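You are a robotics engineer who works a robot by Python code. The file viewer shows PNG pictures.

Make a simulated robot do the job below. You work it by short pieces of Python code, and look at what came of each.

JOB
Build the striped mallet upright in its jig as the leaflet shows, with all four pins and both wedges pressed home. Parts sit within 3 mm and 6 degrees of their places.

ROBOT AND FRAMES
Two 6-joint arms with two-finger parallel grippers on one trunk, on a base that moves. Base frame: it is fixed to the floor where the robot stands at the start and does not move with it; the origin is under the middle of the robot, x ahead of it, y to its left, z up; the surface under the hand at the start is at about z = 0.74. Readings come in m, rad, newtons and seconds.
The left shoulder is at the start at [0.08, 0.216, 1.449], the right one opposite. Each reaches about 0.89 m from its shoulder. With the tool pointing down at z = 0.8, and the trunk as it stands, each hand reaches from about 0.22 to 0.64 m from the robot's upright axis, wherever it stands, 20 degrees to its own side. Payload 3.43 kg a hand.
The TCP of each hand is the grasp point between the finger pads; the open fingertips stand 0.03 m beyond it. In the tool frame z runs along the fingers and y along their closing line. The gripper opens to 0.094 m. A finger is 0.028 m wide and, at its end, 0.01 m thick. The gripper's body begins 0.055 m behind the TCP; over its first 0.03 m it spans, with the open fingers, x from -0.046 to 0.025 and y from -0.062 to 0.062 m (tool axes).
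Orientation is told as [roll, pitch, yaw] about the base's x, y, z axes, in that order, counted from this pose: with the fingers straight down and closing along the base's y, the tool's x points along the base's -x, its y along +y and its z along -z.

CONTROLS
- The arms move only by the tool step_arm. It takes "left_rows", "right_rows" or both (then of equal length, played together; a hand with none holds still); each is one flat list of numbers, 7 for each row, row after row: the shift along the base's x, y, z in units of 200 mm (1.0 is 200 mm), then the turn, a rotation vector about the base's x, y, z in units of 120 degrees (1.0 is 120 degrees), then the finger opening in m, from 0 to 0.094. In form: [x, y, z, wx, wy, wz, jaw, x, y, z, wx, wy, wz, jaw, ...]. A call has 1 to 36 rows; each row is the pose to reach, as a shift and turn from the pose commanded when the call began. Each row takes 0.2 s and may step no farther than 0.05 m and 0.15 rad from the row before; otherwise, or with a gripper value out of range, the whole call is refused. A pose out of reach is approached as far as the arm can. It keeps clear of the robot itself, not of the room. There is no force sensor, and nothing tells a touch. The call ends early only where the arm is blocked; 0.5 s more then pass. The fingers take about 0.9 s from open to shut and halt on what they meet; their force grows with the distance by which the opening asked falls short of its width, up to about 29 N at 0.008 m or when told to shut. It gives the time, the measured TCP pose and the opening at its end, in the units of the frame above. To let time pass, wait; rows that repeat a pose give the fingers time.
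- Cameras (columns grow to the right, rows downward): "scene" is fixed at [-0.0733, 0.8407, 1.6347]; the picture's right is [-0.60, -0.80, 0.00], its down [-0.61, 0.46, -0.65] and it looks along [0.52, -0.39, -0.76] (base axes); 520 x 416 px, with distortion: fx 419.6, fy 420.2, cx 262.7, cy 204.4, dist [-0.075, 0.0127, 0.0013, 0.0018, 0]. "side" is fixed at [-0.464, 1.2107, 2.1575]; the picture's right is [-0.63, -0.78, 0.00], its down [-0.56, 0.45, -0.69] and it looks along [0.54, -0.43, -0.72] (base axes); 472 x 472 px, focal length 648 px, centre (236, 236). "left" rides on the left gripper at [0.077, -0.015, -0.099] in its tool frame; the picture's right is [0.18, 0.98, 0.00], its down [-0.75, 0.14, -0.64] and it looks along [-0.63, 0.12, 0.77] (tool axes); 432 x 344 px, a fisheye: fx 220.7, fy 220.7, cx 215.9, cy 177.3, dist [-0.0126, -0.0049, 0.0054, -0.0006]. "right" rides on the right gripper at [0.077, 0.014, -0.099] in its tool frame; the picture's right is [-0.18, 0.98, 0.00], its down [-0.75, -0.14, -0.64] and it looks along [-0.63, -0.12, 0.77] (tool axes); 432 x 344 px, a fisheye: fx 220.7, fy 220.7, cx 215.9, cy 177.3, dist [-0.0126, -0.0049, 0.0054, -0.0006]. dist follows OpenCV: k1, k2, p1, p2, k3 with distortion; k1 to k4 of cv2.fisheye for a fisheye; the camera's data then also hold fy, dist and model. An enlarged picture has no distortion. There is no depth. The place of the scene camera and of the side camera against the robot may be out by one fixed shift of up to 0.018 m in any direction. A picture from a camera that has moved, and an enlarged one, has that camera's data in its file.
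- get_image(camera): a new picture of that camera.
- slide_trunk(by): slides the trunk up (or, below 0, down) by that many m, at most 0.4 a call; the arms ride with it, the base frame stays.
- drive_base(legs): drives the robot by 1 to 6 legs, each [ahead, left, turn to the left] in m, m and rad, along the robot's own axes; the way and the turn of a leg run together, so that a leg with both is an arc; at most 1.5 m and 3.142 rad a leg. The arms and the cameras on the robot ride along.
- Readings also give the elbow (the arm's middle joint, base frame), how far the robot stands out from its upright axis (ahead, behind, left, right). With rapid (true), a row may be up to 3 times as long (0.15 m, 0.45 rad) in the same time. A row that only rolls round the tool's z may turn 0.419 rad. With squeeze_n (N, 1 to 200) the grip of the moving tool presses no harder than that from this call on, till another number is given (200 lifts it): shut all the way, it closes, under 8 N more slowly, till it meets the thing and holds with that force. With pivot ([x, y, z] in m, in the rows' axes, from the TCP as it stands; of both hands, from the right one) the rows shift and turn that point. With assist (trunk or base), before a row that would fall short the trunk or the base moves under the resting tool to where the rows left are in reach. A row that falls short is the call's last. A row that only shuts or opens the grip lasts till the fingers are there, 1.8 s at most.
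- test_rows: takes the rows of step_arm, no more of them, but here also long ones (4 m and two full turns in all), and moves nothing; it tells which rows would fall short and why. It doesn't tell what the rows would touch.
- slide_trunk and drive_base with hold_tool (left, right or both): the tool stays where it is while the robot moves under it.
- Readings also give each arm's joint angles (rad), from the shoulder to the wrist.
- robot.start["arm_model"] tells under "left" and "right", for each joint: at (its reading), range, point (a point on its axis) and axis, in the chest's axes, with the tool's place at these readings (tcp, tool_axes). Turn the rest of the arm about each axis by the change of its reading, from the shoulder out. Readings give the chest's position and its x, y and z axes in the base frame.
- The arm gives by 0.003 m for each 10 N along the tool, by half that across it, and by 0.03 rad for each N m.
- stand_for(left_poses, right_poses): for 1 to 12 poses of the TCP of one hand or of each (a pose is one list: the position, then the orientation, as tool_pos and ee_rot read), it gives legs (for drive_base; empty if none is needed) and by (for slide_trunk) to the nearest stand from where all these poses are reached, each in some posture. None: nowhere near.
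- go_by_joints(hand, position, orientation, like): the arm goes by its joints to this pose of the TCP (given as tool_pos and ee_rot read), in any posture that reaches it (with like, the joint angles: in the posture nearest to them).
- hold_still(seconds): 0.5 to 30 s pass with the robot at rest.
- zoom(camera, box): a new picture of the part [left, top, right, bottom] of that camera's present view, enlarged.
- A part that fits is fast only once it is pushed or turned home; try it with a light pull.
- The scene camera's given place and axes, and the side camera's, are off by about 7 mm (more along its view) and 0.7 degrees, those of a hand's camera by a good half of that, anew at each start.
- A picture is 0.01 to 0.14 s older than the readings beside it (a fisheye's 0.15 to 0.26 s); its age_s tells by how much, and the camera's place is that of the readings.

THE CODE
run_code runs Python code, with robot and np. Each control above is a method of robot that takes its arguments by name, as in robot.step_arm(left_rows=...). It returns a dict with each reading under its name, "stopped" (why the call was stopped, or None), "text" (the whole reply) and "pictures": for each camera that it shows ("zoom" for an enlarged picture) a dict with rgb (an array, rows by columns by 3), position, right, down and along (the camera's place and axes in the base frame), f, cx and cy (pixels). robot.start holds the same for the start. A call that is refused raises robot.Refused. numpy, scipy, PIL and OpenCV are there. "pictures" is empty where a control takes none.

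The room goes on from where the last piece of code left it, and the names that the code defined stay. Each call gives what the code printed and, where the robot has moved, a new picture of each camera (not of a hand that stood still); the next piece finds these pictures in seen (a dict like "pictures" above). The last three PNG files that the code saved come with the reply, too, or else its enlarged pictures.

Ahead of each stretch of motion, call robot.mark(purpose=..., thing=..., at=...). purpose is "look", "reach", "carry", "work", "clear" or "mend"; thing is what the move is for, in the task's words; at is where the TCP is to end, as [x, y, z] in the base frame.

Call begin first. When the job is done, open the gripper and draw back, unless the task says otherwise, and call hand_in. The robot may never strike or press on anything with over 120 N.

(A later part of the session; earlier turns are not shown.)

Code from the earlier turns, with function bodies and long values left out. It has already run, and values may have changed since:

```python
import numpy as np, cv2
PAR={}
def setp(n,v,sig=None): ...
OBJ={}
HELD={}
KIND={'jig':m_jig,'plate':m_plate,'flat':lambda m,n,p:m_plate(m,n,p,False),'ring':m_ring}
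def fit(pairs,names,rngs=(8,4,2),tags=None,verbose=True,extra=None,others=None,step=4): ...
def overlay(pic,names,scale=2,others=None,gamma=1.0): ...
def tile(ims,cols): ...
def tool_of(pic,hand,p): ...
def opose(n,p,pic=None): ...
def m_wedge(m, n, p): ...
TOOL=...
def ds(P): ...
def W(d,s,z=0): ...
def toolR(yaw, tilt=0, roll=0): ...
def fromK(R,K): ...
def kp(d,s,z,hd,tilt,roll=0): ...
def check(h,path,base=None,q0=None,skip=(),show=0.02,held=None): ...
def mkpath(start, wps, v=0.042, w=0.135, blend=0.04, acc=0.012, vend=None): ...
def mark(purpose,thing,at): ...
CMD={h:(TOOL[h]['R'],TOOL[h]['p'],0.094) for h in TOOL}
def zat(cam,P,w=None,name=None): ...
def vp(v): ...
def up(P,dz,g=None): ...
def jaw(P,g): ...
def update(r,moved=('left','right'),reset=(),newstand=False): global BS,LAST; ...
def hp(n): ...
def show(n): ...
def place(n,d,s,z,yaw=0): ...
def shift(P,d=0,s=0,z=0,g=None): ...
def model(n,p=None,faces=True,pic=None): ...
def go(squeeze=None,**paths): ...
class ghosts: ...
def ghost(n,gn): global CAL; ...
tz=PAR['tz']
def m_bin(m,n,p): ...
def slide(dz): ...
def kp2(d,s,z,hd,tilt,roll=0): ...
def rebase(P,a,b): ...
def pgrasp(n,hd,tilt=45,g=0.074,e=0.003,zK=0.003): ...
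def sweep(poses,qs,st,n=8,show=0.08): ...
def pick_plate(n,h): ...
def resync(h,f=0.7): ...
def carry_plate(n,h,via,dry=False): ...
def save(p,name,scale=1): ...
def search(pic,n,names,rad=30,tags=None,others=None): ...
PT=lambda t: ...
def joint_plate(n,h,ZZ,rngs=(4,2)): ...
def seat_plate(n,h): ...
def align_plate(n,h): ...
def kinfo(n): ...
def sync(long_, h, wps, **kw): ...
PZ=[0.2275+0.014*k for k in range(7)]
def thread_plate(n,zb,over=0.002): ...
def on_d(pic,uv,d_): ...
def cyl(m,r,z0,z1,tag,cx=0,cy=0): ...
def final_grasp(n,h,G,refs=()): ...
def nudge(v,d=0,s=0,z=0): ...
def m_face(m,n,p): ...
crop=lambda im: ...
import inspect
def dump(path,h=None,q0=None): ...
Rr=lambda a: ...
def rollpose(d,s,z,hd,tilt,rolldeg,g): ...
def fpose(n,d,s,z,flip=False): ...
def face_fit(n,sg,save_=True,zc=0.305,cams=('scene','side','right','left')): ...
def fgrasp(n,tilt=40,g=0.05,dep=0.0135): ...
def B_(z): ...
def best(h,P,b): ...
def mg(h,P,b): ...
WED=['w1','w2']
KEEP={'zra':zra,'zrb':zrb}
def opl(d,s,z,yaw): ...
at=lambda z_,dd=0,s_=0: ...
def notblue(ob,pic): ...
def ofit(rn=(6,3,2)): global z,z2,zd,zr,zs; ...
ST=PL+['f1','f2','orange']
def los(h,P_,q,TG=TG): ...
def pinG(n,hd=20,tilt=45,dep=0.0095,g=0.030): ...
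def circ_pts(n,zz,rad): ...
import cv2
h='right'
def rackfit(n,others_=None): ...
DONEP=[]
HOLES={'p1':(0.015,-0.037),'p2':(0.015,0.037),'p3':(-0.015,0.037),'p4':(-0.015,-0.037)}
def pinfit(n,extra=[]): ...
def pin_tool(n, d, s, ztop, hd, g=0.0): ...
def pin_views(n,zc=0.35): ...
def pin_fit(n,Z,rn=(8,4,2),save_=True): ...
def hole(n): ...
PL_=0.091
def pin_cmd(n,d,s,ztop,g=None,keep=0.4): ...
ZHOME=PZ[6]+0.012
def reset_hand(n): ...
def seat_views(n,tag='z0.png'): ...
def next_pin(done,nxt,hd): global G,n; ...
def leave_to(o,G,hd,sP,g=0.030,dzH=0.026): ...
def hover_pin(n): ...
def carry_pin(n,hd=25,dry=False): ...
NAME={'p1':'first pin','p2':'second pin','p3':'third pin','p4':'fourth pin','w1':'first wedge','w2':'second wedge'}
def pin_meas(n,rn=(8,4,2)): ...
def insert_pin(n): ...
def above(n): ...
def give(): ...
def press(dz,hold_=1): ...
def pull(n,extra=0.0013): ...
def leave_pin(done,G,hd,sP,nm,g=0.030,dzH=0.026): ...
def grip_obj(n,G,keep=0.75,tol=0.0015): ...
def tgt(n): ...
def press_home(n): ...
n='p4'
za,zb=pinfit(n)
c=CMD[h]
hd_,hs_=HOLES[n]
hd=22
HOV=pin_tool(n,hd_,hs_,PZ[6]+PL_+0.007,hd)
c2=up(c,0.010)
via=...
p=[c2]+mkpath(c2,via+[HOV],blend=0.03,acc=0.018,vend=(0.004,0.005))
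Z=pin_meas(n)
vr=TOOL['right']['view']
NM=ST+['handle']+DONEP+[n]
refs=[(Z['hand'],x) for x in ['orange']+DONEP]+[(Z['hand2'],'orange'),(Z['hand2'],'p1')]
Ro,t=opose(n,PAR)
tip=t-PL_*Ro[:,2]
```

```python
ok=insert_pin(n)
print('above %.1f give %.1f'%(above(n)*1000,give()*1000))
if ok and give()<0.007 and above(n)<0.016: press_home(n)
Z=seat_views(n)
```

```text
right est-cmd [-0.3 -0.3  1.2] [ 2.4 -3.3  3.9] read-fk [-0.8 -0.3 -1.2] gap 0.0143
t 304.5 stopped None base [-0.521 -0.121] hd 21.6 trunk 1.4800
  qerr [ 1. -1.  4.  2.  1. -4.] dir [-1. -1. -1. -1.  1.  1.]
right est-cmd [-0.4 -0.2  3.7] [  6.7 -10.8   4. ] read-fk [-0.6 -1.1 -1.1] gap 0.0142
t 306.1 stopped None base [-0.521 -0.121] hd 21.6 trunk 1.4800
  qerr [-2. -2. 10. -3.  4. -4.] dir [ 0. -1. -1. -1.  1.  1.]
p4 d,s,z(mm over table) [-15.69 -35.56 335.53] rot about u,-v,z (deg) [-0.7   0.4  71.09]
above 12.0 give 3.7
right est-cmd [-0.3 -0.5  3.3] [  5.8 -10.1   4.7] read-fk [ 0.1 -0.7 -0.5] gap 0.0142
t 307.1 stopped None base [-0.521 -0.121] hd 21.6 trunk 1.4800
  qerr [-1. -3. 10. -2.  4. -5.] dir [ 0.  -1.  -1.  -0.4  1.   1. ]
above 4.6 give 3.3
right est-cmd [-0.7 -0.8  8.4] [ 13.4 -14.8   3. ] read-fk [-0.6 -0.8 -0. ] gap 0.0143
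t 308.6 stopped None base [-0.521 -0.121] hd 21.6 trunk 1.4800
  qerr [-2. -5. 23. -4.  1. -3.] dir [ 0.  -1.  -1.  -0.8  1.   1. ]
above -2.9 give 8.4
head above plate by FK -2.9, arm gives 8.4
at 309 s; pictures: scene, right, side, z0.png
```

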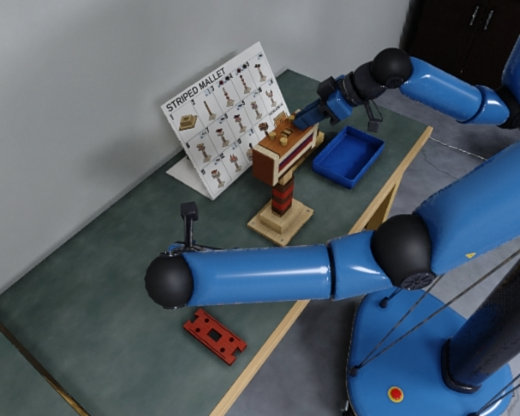

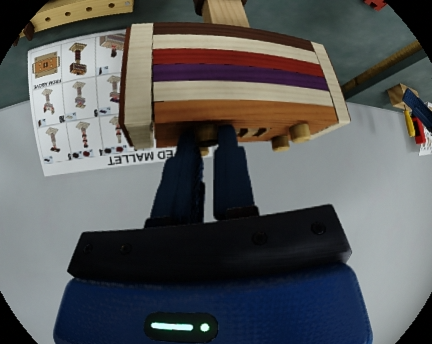

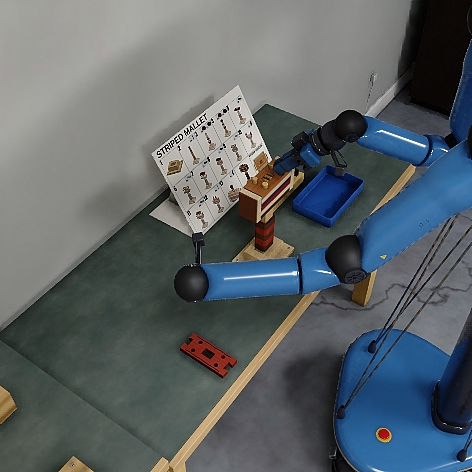

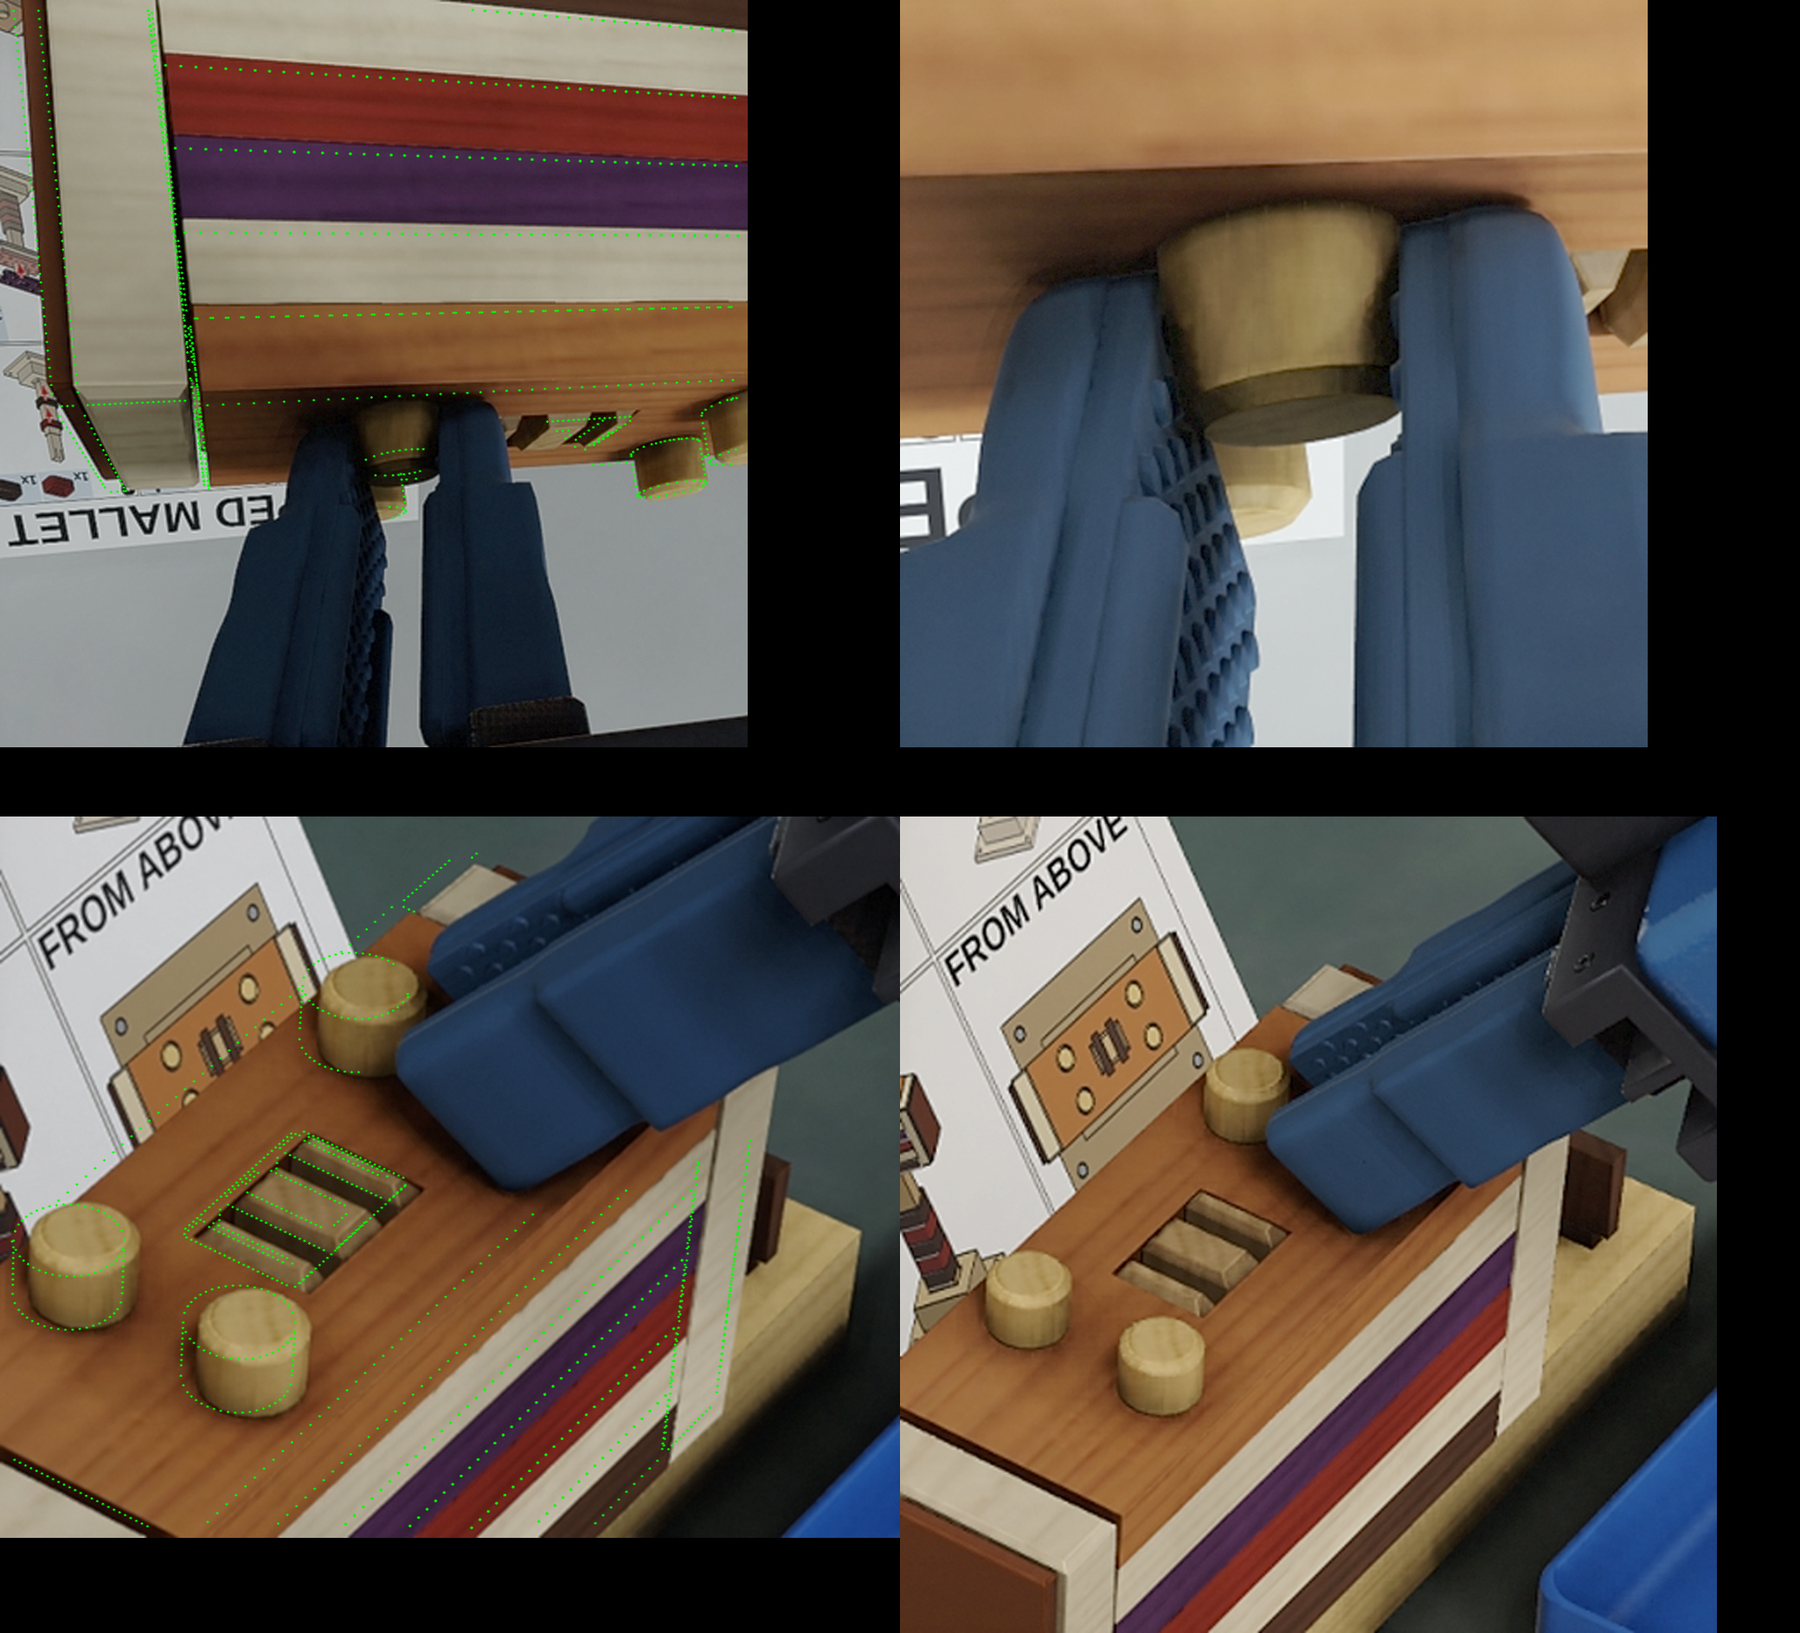

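```python
r=pull(n,extra=0.0016)
Z=seat_views(n)
```

```text
right est-cmd [ 0.2  0.7 -1.2] [-1.   2.6  6.2] read-fk [ 0.4  1.  -0.7] gap 0.0143
t 309.7 stopped None base [-0.521 -0.121] hd 21.6 trunk 1.4800
  qerr [ 3.  0. -3.  7.  2. -7.] dir [-0.   1.   1.   0.8 -1.  -1. ]
pull 12.9: above 0.1 give -1.2
head above plate by FK 0.1, arm gives -1.2
at 310 s; pictures: scene, side, z0.png
```

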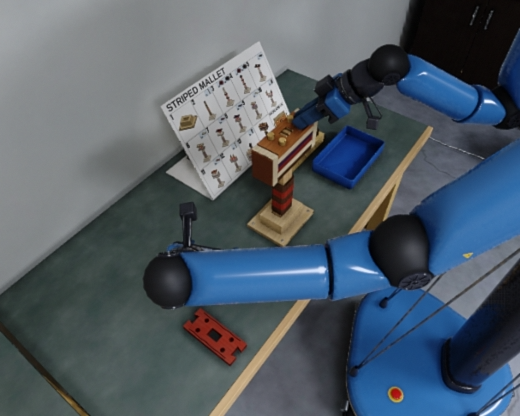

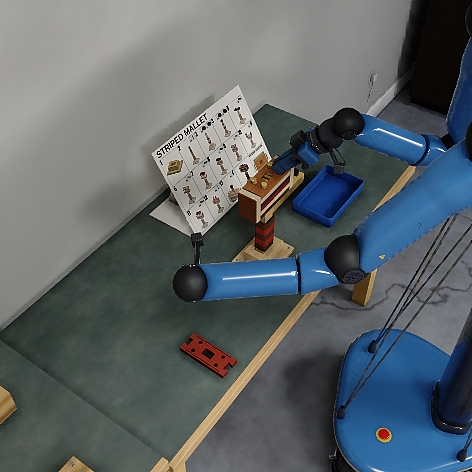

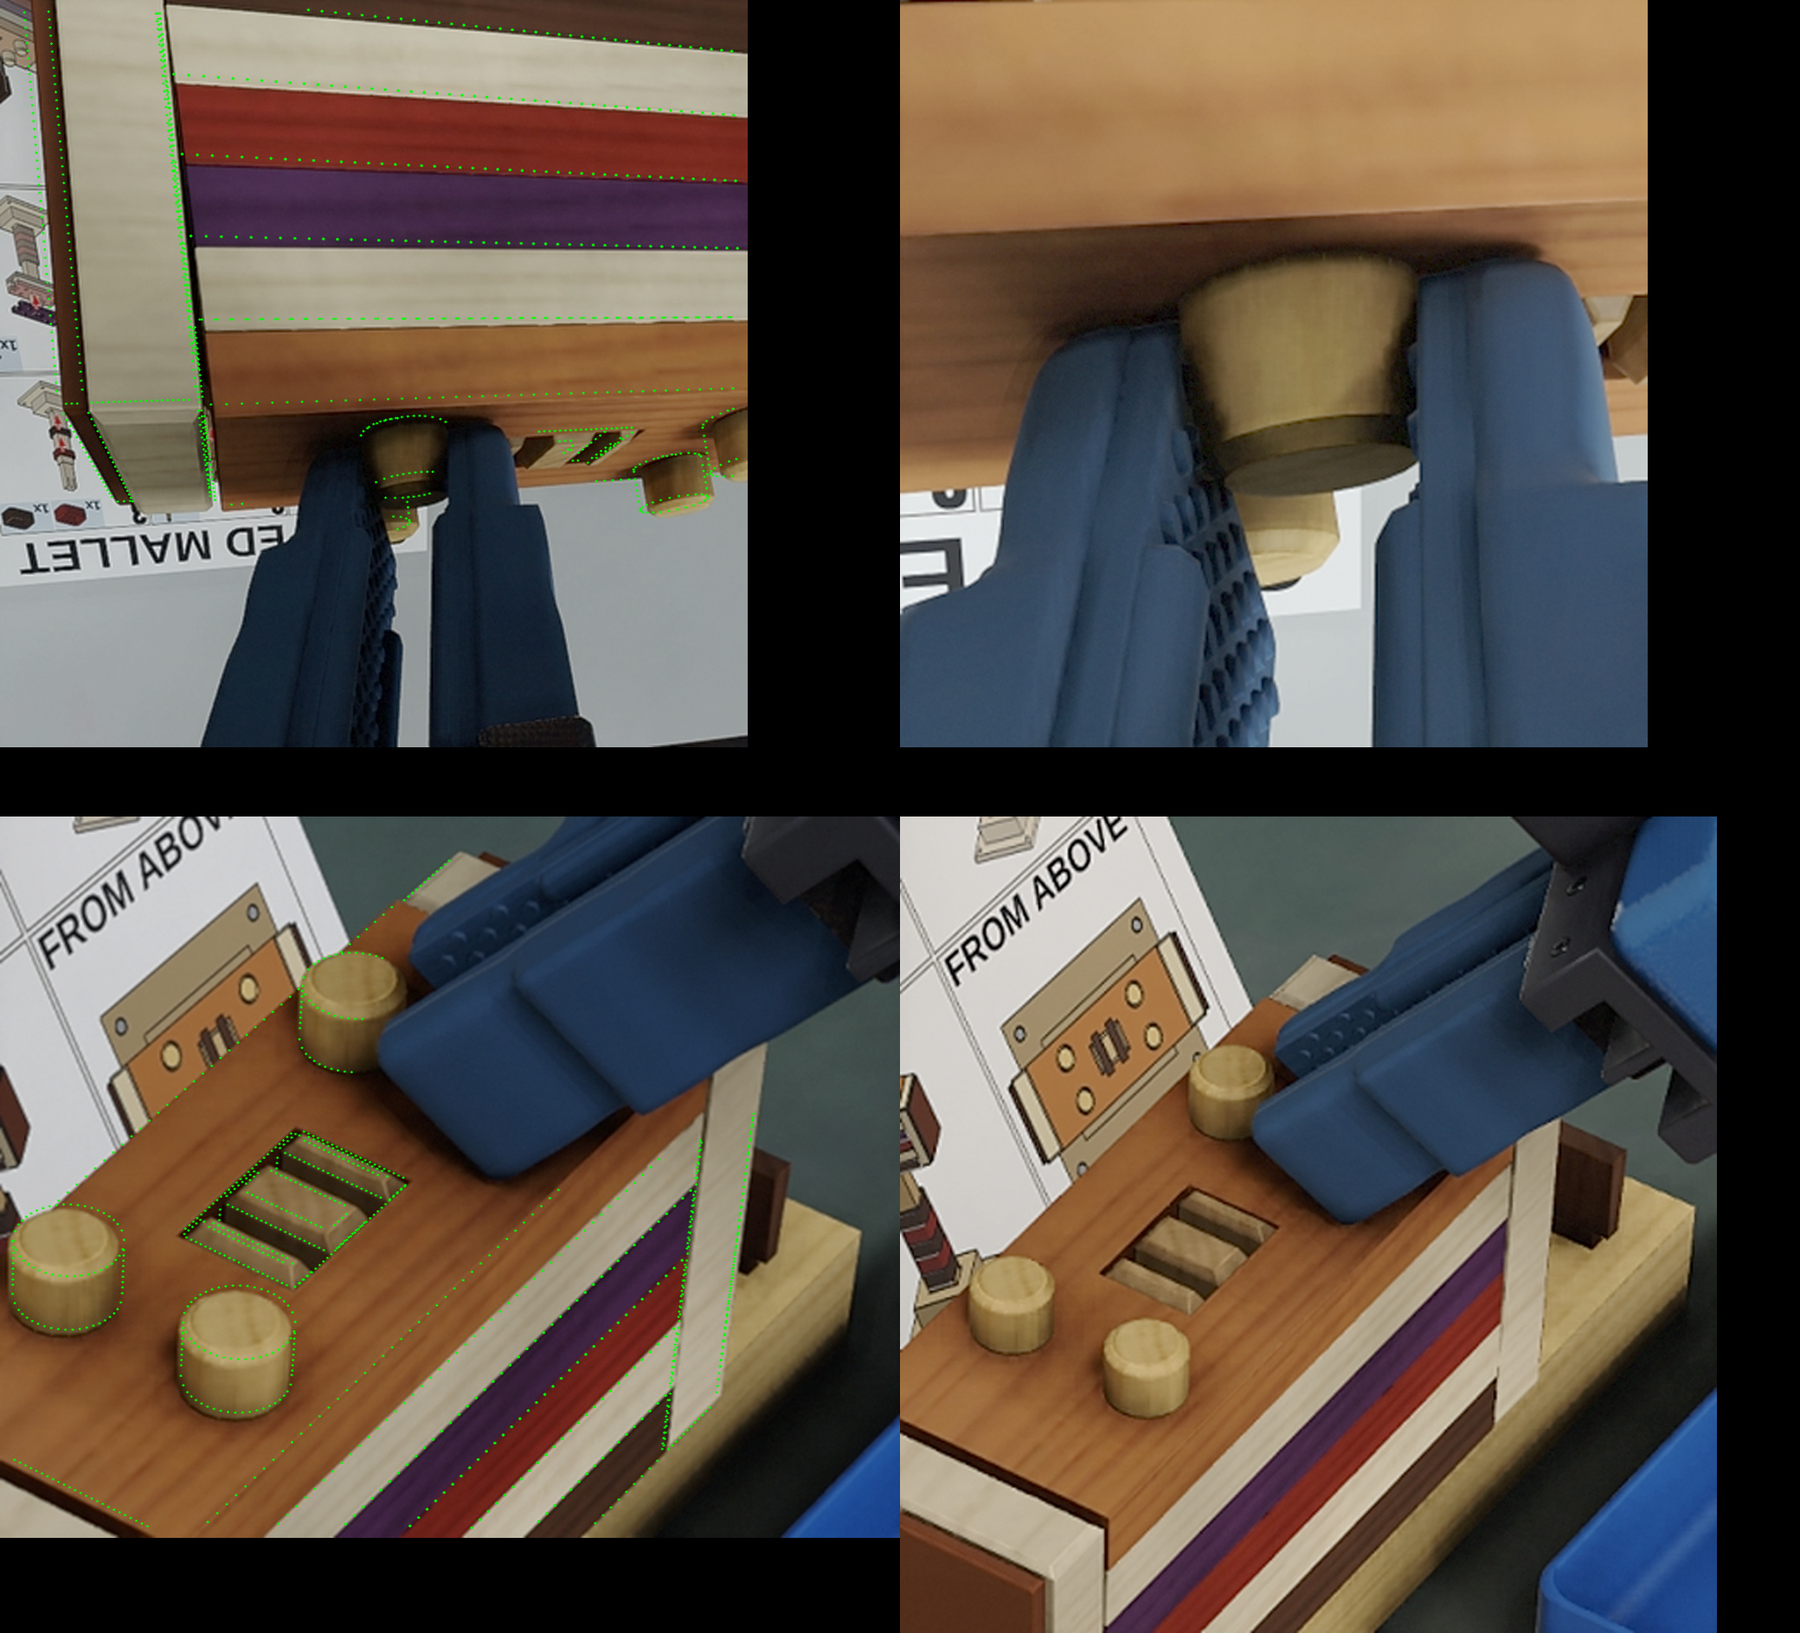

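```python
for tilt in (40,45,50,55):
    print(tilt,'rack',[best('right',kp(0.1,s_,tz+0.048,90,tilt),BS) for s_ in(-0.2945,-0.33)])
    print('    top',[best('right',kp(0,s_,tz+z_,90,tilt),BS) for s_,z_ in((-0.0075,0.325),(-0.0075,0.365),(-0.10,0.385))])
zs=zat('scene',W(0.1,-0.33,tz+0.045),44); zd=zat('side',W(0.1,-0.33,tz+0.045),44)
big=lambda z_,g_:cv2.resize((255*(z_['rgb']/255.)**g_).astype(np.uint8),None,fx=2,fy=2,interpolation=cv2.INTER_CUBIC)
save(tile([big(zs,0.5),big(zd,0.5),big(KEEP['zw2'],0.5),big(KEEP['leaf'],0.7)],2),'z0.png')
```

```text
40 rack [None, None]
    top [(array([ 0.  ,  0.18,  0.  ,  1.91,  0.65, -1.75, -0.96]), np.float64(0.26)), (array([ 0.  ,  0.23,  0.  ,  1.98,  0.67, -1.84, -0.89]), np.float64(0.16)), (array([ 0.24,  0.2 ,  0.  ,  2.09,  0.79, -2.03, -0.97]), np.float64(-0.02))]
45 rack [None, None]
    top [(array([ 0.04,  0.15,  0.  ,  1.9 ,  0.74, -1.69, -1.  ]), np.float64(0.31)), (array([ 0.04,  0.2 ,  0.  ,  1.98,  0.75, -1.78, -0.92]), np.float64(0.22)), (array([ 0.28,  0.18,  0.  ,  2.08,  0.87, -1.98, -0.99]), np.float64(0.03))]
50 rack [None, None]
    top [(array([ 0.08,  0.13,  0.  ,  1.89,  0.82, -1.64, -1.05]), np.float64(0.37)), (array([ 0.08,  0.17,  0.  ,  1.97,  0.83, -1.72, -0.95]), np.float64(0.28)), (array([ 0.32,  0.15,  0.  ,  2.06,  0.95, -1.93, -1.02]), np.float64(0.08))]
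55 rack [None, None]
    top [(array([ 0.11,  0.1 ,  0.  ,  1.87,  0.91, -1.59, -1.1 ]), np.float64(0.41)), (array([ 0.11,  0.14,  0.  ,  1.95,  0.92, -1.67, -1.  ]), np.float64(0.34)), (array([ 0.36,  0.13,  0.  ,  2.03,  1.04, -1.88, -1.06]), np.float64(0.13))]
at 310 s; pictures: z0.png
```

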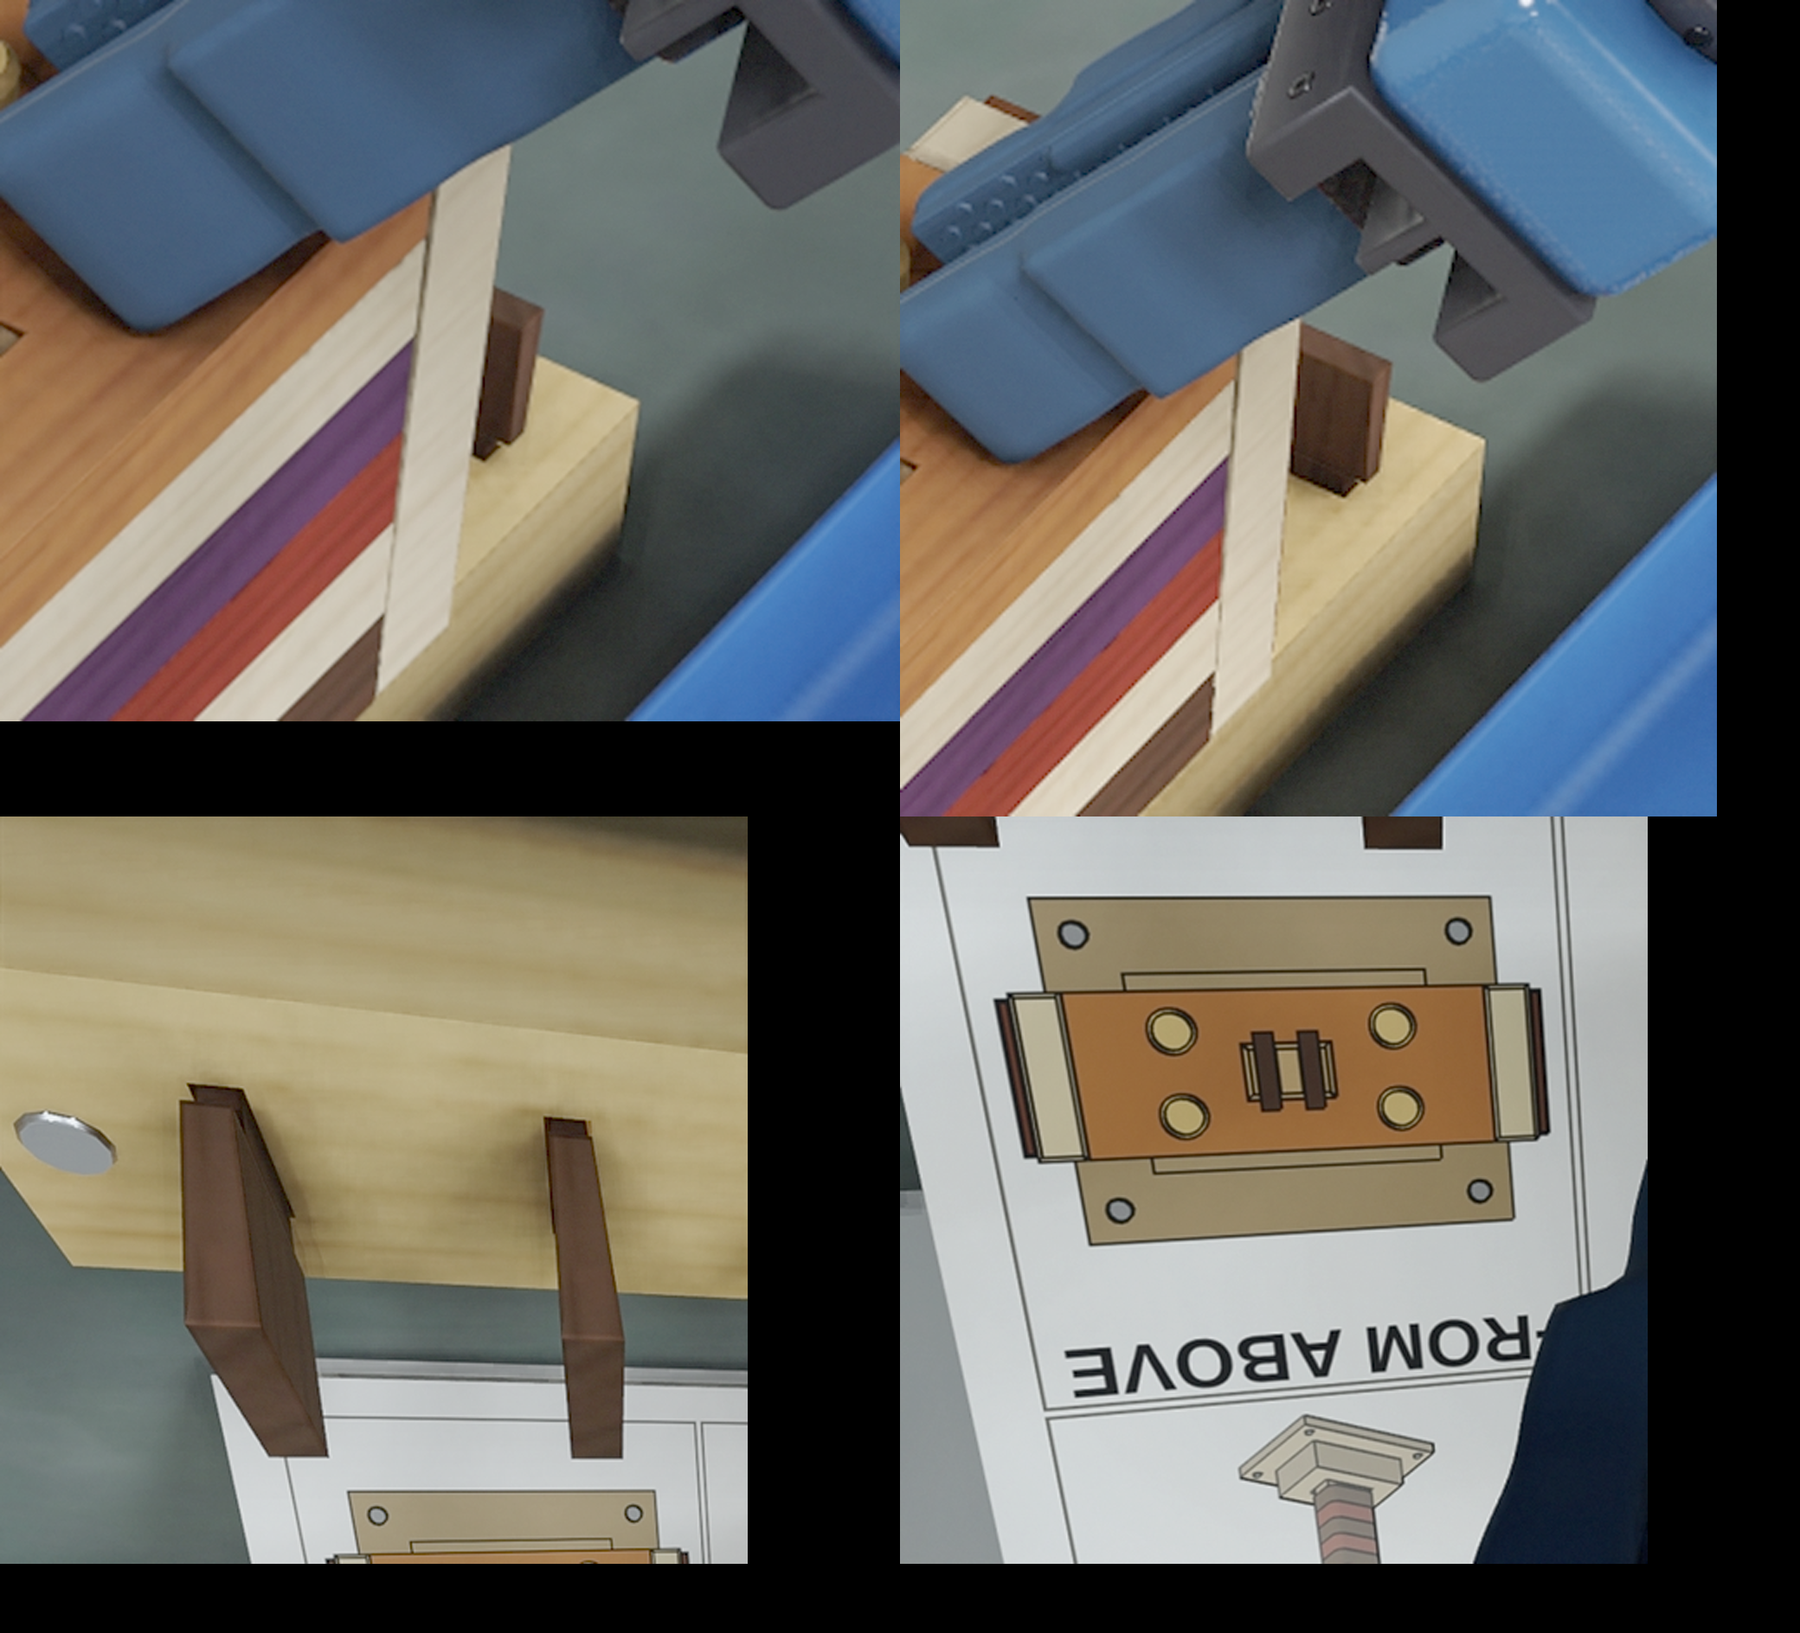

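```python
for zt in (1.40,1.42,1.44,1.46,1.48):
  for tilt in (35,40,45,50,55,60):
    b=B_(zt)
    print(zt,tilt,[mg('right',kp(0.1,s_,tz+0.048,90,tilt),b) for s_ in(-0.2945,-0.33)],[mg('right',kp(d_,s_,tz+z_,90,tilt),b) for d_,s_,z_ in((0,-0.0075,0.325),(0,-0.0075,0.367),(0.01,-0.03,0.382),(0.06,-0.06,0.375),(0.07,-0.12,0.32))])
```

```text
1.4 35 [0.44, 0.42] [0.01, -0.09, -0.15, -0.12, -0.07]
1.4 40 [0.43, 0.42] [0.07, -0.02, -0.08, -0.06, -0.03]
1.4 45 [0.44, 0.36] [0.14, 0.05, -0.01, -0.0, 0.02]
1.4 50 [0.3, 0.09] [0.2, 0.12, 0.06, 0.06, 0.06]
1.4 55 [None, None] [0.26, 0.19, 0.13, 0.12, 0.1]
1.4 60 [None, None] [0.32, 0.25, 0.19, 0.17, 0.14]
1.42 35 [0.51, 0.49] [0.06, -0.04, -0.1, -0.08, -0.03]
1.42 40 [0.46, 0.35] [0.12, 0.02, -0.04, -0.02, 0.01]
1.42 45 [0.3, 0.11] [0.18, 0.09, 0.03, 0.03, 0.05]
1.42 50 [None, None] [0.24, 0.16, 0.1, 0.09, 0.09]
1.42 55 [None, None] [0.3, 0.22, 0.16, 0.14, 0.13]
1.42 60 [None, None] [0.36, 0.29, 0.22, 0.2, 0.17]
1.44 35 [0.43, 0.33] [0.11, 0.0, -0.06, -0.04, 0.01]
1.44 40 [0.28, 0.1] [0.16, 0.07, 0.01, 0.01, 0.05]
1.44 45 [None, None] [0.22, 0.13, 0.07, 0.07, 0.09]
1.44 50 [None, None] [0.28, 0.2, 0.13, 0.12, 0.13]
1.44 55 [None, None] [0.34, 0.26, 0.2, 0.17, 0.16]
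1.44 60 [None, None] [0.39, 0.32, 0.25, 0.22, 0.19]
1.46 35 [0.24, 0.03] [0.16, 0.05, -0.01, 0.0, 0.06]
1.46 40 [None, None] [0.21, 0.11, 0.05, 0.05, 0.09]
1.46 45 [None, None] [0.27, 0.18, 0.11, 0.11, 0.13]
1.46 50 [None, None] [0.32, 0.24, 0.17, 0.16, 0.16]
1.46 55 [None, None] [0.38, 0.3, 0.23, 0.21, 0.19]
1.46 60 [None, None] [0.42, 0.35, 0.29, 0.25, 0.22]
1.48 35 [None, None] [0.21, 0.1, 0.04, 0.05, 0.1]
1.48 40 [None, None] [0.26, 0.16, 0.1, 0.1, 0.13]
1.48 45 [None, None] [0.31, 0.22, 0.15, 0.15, 0.17]
1.48 50 [None, None] [0.37, 0.28, 0.21, 0.19, 0.2]
1.48 55 [None, None] [0.41, 0.33, 0.27, 0.24, 0.23]
1.48 60 [None, None] [0.46, 0.39, 0.32, 0.28, 0.25]
at 310 s; pictures: none, as the robot has not moved
```

```python
import dis,io
s_=io.StringIO(); dis.dis(m_wedge,file=s_); txt=s_.getvalue()
print(' '.join(l.split('(',1)[1].rsplit(')',1)[0] if '(' in l else l.split()[-1] if l.split() and l.split()[-1].isalpha() else '' for l in txt.splitlines()))
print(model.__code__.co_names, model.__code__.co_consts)
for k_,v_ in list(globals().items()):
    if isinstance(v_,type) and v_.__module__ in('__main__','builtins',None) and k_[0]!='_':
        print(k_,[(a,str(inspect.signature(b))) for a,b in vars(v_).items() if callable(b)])
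print(OBJ['w1'])
```

```text
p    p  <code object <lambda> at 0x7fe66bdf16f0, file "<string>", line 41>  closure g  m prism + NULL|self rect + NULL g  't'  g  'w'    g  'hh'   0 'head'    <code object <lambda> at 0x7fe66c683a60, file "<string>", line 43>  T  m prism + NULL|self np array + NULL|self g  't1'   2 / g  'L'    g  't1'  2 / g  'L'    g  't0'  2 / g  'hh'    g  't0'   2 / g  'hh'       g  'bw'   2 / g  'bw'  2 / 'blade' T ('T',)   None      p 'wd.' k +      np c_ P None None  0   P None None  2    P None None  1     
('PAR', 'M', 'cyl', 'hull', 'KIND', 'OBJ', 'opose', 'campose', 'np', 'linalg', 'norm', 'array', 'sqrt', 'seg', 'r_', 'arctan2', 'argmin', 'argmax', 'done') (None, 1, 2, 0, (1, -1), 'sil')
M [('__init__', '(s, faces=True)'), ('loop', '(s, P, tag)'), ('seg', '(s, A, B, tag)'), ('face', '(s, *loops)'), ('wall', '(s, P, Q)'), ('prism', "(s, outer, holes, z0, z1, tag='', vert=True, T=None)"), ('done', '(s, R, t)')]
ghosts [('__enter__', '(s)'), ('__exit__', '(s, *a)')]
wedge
at 310 s; pictures: none, as the robot has not moved
```

```python
def m_wedge(m,n,p):
    g=lambda k:p['wd.'+k]; T=lambda P:np.c_[P[:,0],P[:,2],P[:,1]]
    m.prism(np.array([[-g('t0')/2,-g('hh')],[g('t0')/2,-g('hh')],[g('t')/2,0],[-g('t')/2,0]]),[],-g('w')/2,g('w')/2,'head',T=T)
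    m.prism(np.array([[-g('t1')/2,-g('L')],[g('t1')/2,-g('L')],[g('t0')/2,-g('hh')],[-g('t0')/2,-g('hh')]]),[],-g('bw')/2,g('bw')/2,'blade',T=T)
print(KIND.keys()); KIND['wedge']=m_wedge
PAR['wd.t0']=0.0052; setp('wd.t0',0.0052,0.001); setp('wd.t',0.0064,0.001)
prs=[(KEEP[k_],x) for k_ in('zw1','zw2') for x in WED]+[(zs,'w2'),(zd,'w2')]
fit(prs,['wd.t','wd.t0','wd.w','wd.hh']+[x+k_ for x in WED for k_ in('.x','.y','.z','.rx','.ry','.yaw')],rngs=(4,2,2),others=WED+['rack']+ST,tags=('head',))
for x in WED: show(x)
save(tile([overlay(z_,WED,2,others=WED+['rack']+ST,gamma=0.5) for z_ in (KEEP['zw1'],KEEP['zw2'],zd,KEEP['zrb'])],2),'z0.png')
```

```text
dict_keys(['jig', 'plate', 'flat', 'ring', 'handle', 'face', 'rack', 'pin', 'wedge', 'bin'])
Traceback (most recent call last):
  File "code183", line 9, in <module>
    fit(prs,['wd.t','wd.t0','wd.w','wd.hh']+[x+k_ for x in WED for k_ in('.x','.y','.z','.rx','.ry','.yaw')],rngs=(4,2,2),others=WED+['rack']+ST,tags=('head',))
    ~~~^^^^^^^^^^^^^^^^^^^^^^^^^^^^^^^^^^^^^^^^^^^^^^^^^^^^^^^^^^^^^^^^^^^^^^^^^^^^^^^^^^^^^^^^^^^^^^^^^^^^^^^^^^^^^^^^^^^^^^^^^^^^^^^^^^^^^^^^^^^^^^^^^^^^^^^^^
TypeError: 'tuple' object is not callable
at 310 s; pictures: none, as the robot has not moved
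```

```python
HD=lambda t:'head' in t
fit(prs,['wd.t','wd.t0','wd.w','wd.hh']+[x+k_ for x in WED for k_ in('.x','.y','.z','.rx','.ry','.yaw')],rngs=(4,2,2),others=WED+['rack']+ST,tags=HD)
for x in WED: show(x)
save(tile([overlay(z_,WED,2,others=WED+['rack']+ST,gamma=0.5) for z_ in (KEEP['zw1'],KEEP['zw2'],zd,KEEP['zrb'])],2),'z0.png')
```

```text
wd.t=6.55(0.03) wd.t0=5.06(0.04) wd.w=27.71(0.23) wd.hh=25.25(0.11) w1.x=651.94(0.38) w1.y=88.94(0.13) w1.z=58.65(0.23) w1.rx=-3.09(2.12) w1.ry=-21.57(4.58) w1.yaw=1844.71(1.43) w2.x=657.00(0.16) w2.y=53.91(0.03) w2.z=61.19(0.10) w2.rx=-2.22(1.61) w2.ry=-6.29(3.98) w2.yaw=1849.08(1.94)
wd.t=6.55(0.03) wd.t0=4.98(0.04) wd.w=27.49(0.22) wd.hh=25.49(0.10) w1.x=652.16(0.37) w1.y=89.02(0.12) w1.z=58.53(0.23) w1.rx=-1.94(2.08) w1.ry=-26.63(4.49) w1.yaw=1842.39(1.38) w2.x=656.92(0.16) w2.y=53.87(0.03) w2.z=61.27(0.09) w2.rx=-2.69(1.62) w2.ry=-8.12(3.97) w2.yaw=1854.89(1.83)
right/w1 112/119 med 0.64; right/w2 144/144 med 0.58; right/w1 139/139 med 0.47; right/w2 145/170 med 0.73; scene/w2 50/54 med 0.44; side/w2 47/47 med 0.34
w1 d,s,z(mm over table) [ 105.09 -294.87   58.53] rot about u,-v,z (deg) [-1.44  0.52 -0.44]
w2 d,s,z(mm over table) [  99.97 -329.96   61.27] rot about u,-v,z (deg) [-0.4   0.28  0.27]
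at 310 s; pictures: z0.png
```

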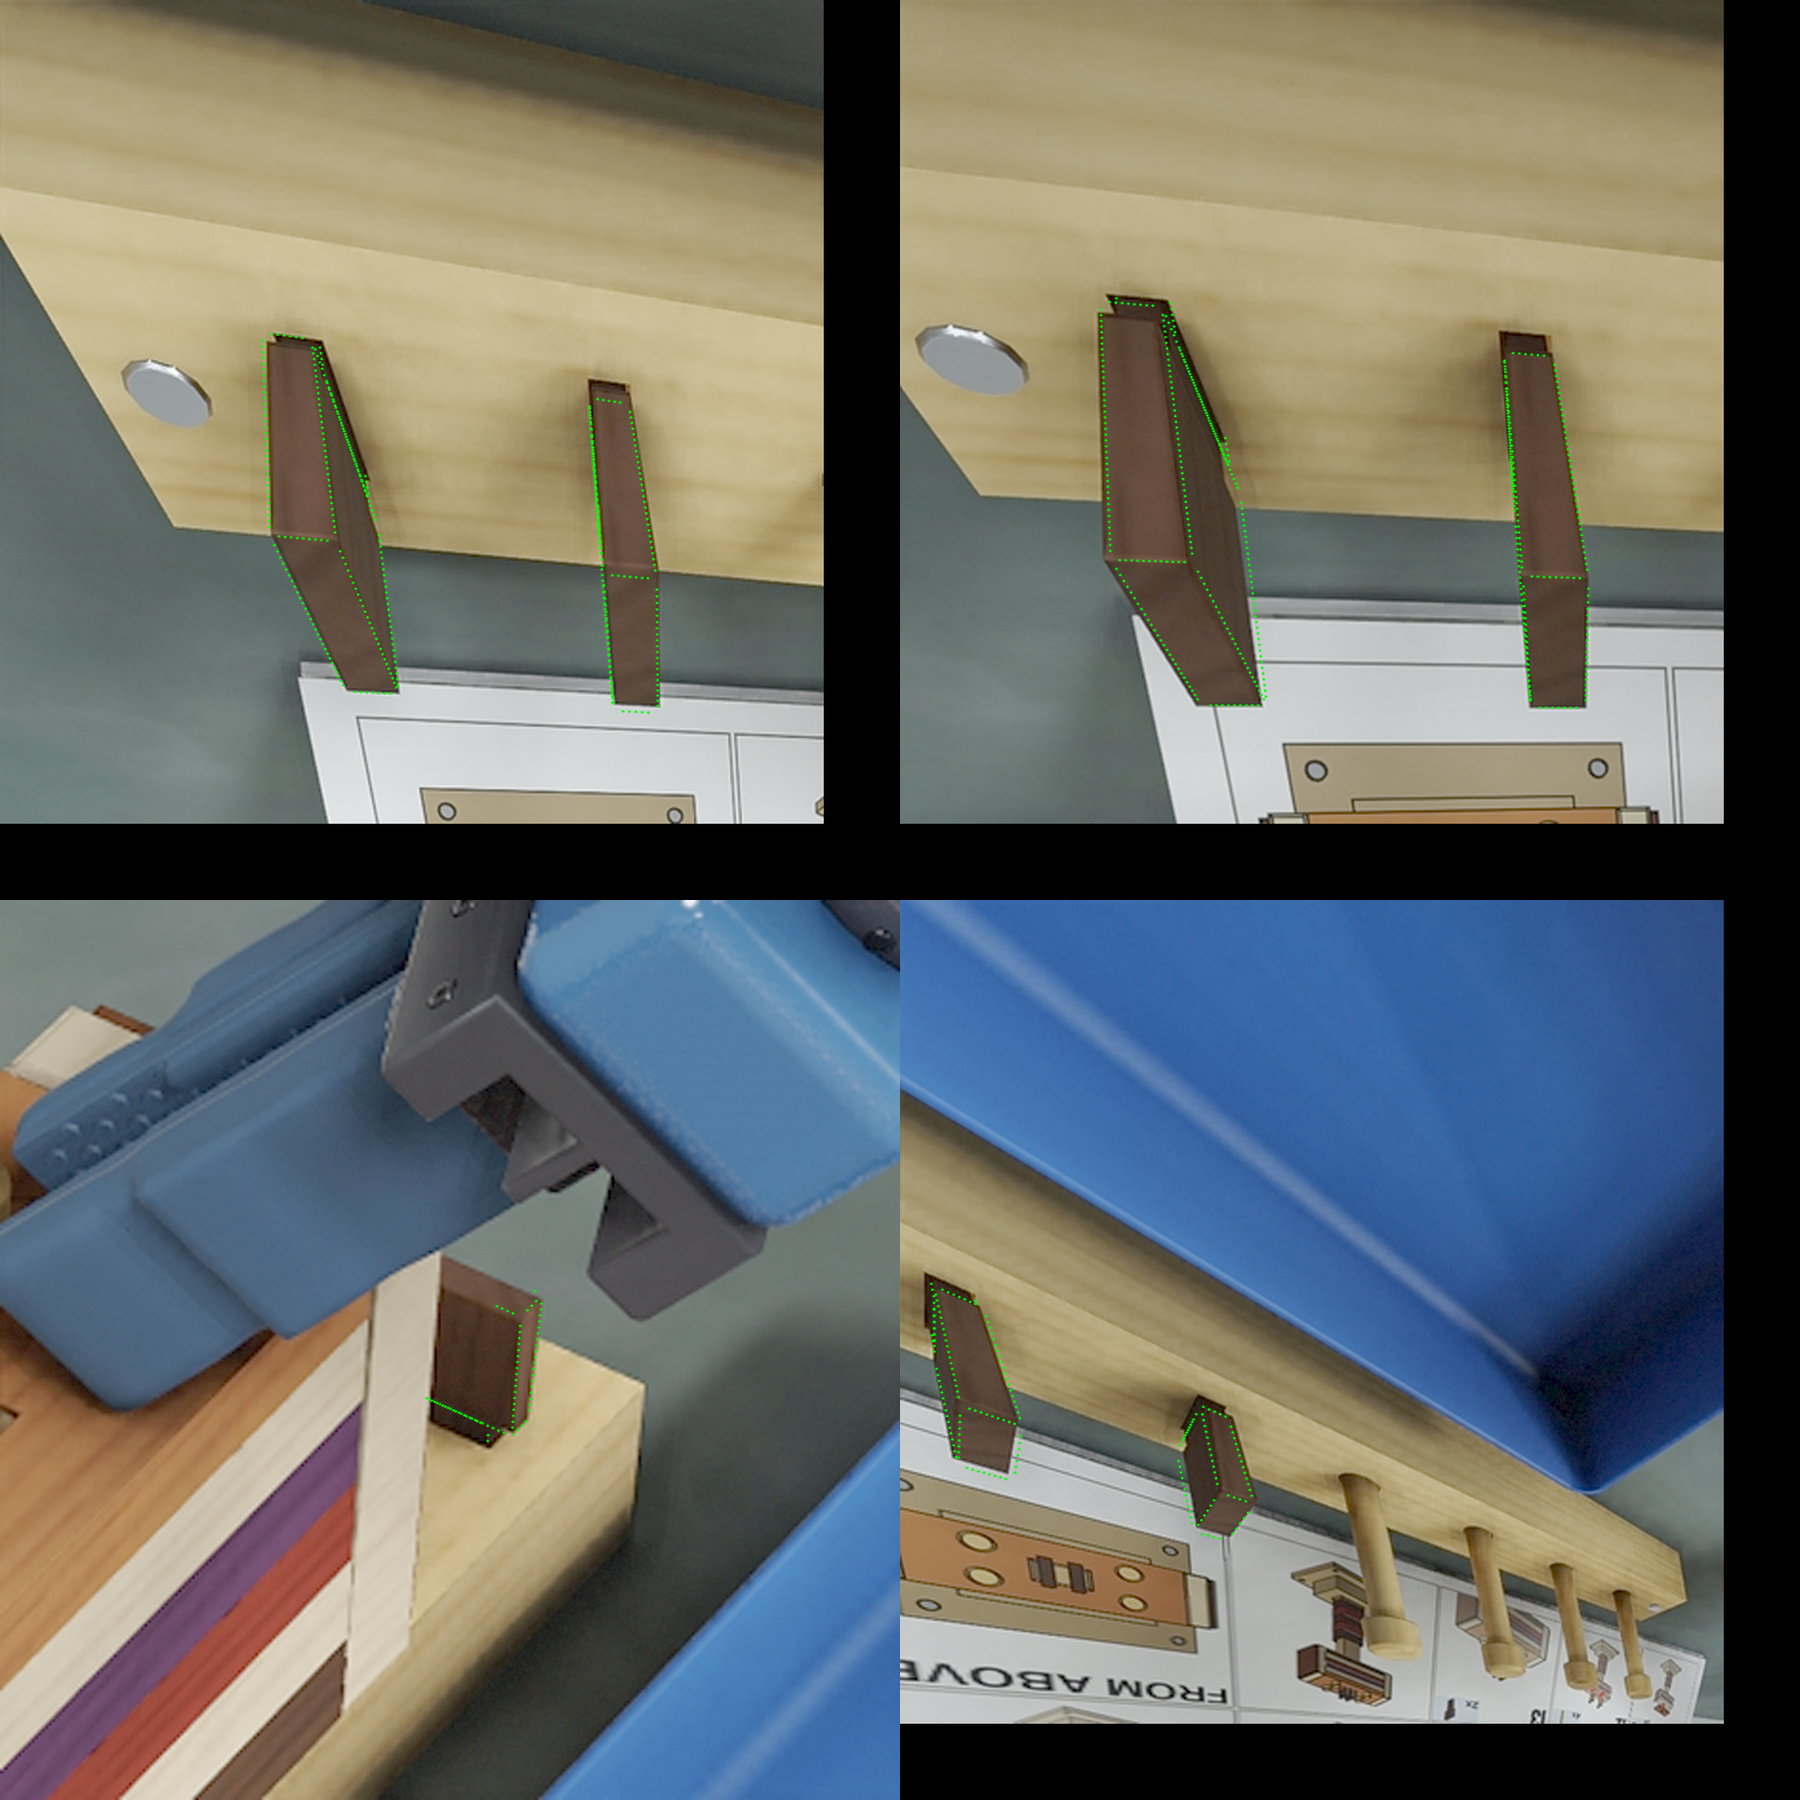

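```python
PAR['wd.hh']=0.025; PAR['wd.w']=0.0279
place('w1',0.1001,-0.2947,0.061); place('w2',0.1001,-0.3299,0.061)
def wedgeG(n,hd,tilt=45,dep=0.016,g=0.024,off=0.0):
    R=toolR(hd,tilt); Ro,t=opose(n,PAR); f_=np.array([R[0,2],R[1,2],0]); f_/=np.linalg.norm(f_)
    return (R,fromK(R,t-dep*Ro[:,2]+off*f_),g)
G=wedgeG('w1',0); HV=up(G,0.03)
c=CMD['right']; o=up(c,-0.0012,0.030)
HELD.clear(); place('p4',*HOLES['p4'],ZHOME); DONEP.append('p4')
o2=up(o,0.016)
w2_=jaw(kp(0.015,-0.125,tz+0.35,18,45),0.024); w3_=jaw(kp(0.08,-0.26,tz+0.20,4,45),0.024)
p=[up(o,0.006),o2]+mkpath(o2,[shift(o,d=-0.002,s=-0.008,z=0.032),w2_,w3_,up(G,0.06),HV],blend=0.04,acc=0.016,vend=(0.008,0.007))
check('right',p,show=0.035); check('right',[G],show=0.035,q0=best('right',G,BS)[0])
mark('clear','fourth pin',o[1]); r=go(right=[o])
mark('reach','first wedge',HV[1]); r=go(right=p+[p[-1]]*2)
n='w1'
def wedge_rack(n,ws):
    vr=TOOL['right']['view']; P_=opose(n,PAR)[1]
    za=zat('right',P_+[0,0,-0.025],140); zb=zat('right',P_+[0,0,-0.012],72)
    fit([(za,'rack')]+[(za,x) for x in ws]+[(zb,n)],vp(vr),rngs=(8,4,2),others=ws+['rack'])
    Rt,pt=tool_of({'tool':TOOL},'right',PAR); K=pt+Rt@[0.014,0,0.03]; e=K-P_
    f_=np.array([Rt[0,2],Rt[1,2],0]); f_/=np.linalg.norm(f_)
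    print('K rel wedge top: fwd %.1f side %.1f z %.1f'%(e@f_*1000,e@Rt[:,1]*1000,e[2]*1000)); return za,zb
za,zb=wedge_rack(n,WED)
zs=zat('scene',W(0,0,tz+0.29),85); zd=zat('side',W(0,0,tz+0.29),80)
save(tile([overlay(z_,ST+['handle']+DONEP,2,gamma=0.8) for z_ in (zs,zd)]+[overlay(z_,WED+['rack'],2,gamma=0.6) for z_ in (za,zb)],2),'z0.png')
```

```text
right rows 15 unreach [] margin 0.24  dq 0.16 | p4:tip 3@0, orange:tip 8@0, f2:tip 9@0, p1:tip 10@0, handle2:tip 14@0, w1:tip 16@14, w2:tip 17@14, cream2:tip 22@0
right rows 1 unreach [] margin 0.89  dq 0.00 | w2:fing 7@0, w1:tip 9@0, rack:tip 13@0
right est-cmd [-0.4 -0.2  1.1] [-1.9  3.8  5.2] read-fk [ 0.1  0.1 -1.4] gap 0.0307
t 310.9 stopped None base [-0.521 -0.121] hd 21.6 trunk 1.4800
  qerr [ 3.  2.  5.  8. -8. -9.] dir [-0.  -0.3 -0.7 -0.1  1.   0.3]
right est-cmd [-1.4 -0.5  3. ] [0.1 5.3 3.2] read-fk [ 2.   0.1 -0.5] gap 0.0246
t 314.7 stopped None base [-0.521 -0.121] hd 21.6 trunk 1.4800
  qerr [  2.  -8.  22.   7. -19.  -8.] dir [ 1.  1. -1.  1.  1. -1.]
right136.t0=-0.31(0.07) right136.t1=0.32(0.03) right136.t2=0.99(0.03) right136.r0=1.23(0.45) right136.r1=-1.35(0.61) right136.r2=3.35(0.48)
right/rack 116/116 med 0.22; right/w1 97/97 med 0.26; right/w2 98/99 med 0.42; right/w1 253/259 med 0.47
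K rel wedge top: fwd -1.8 side 0.5 z 18.0
at 315 s; pictures: scene, right, side, z0.png
```

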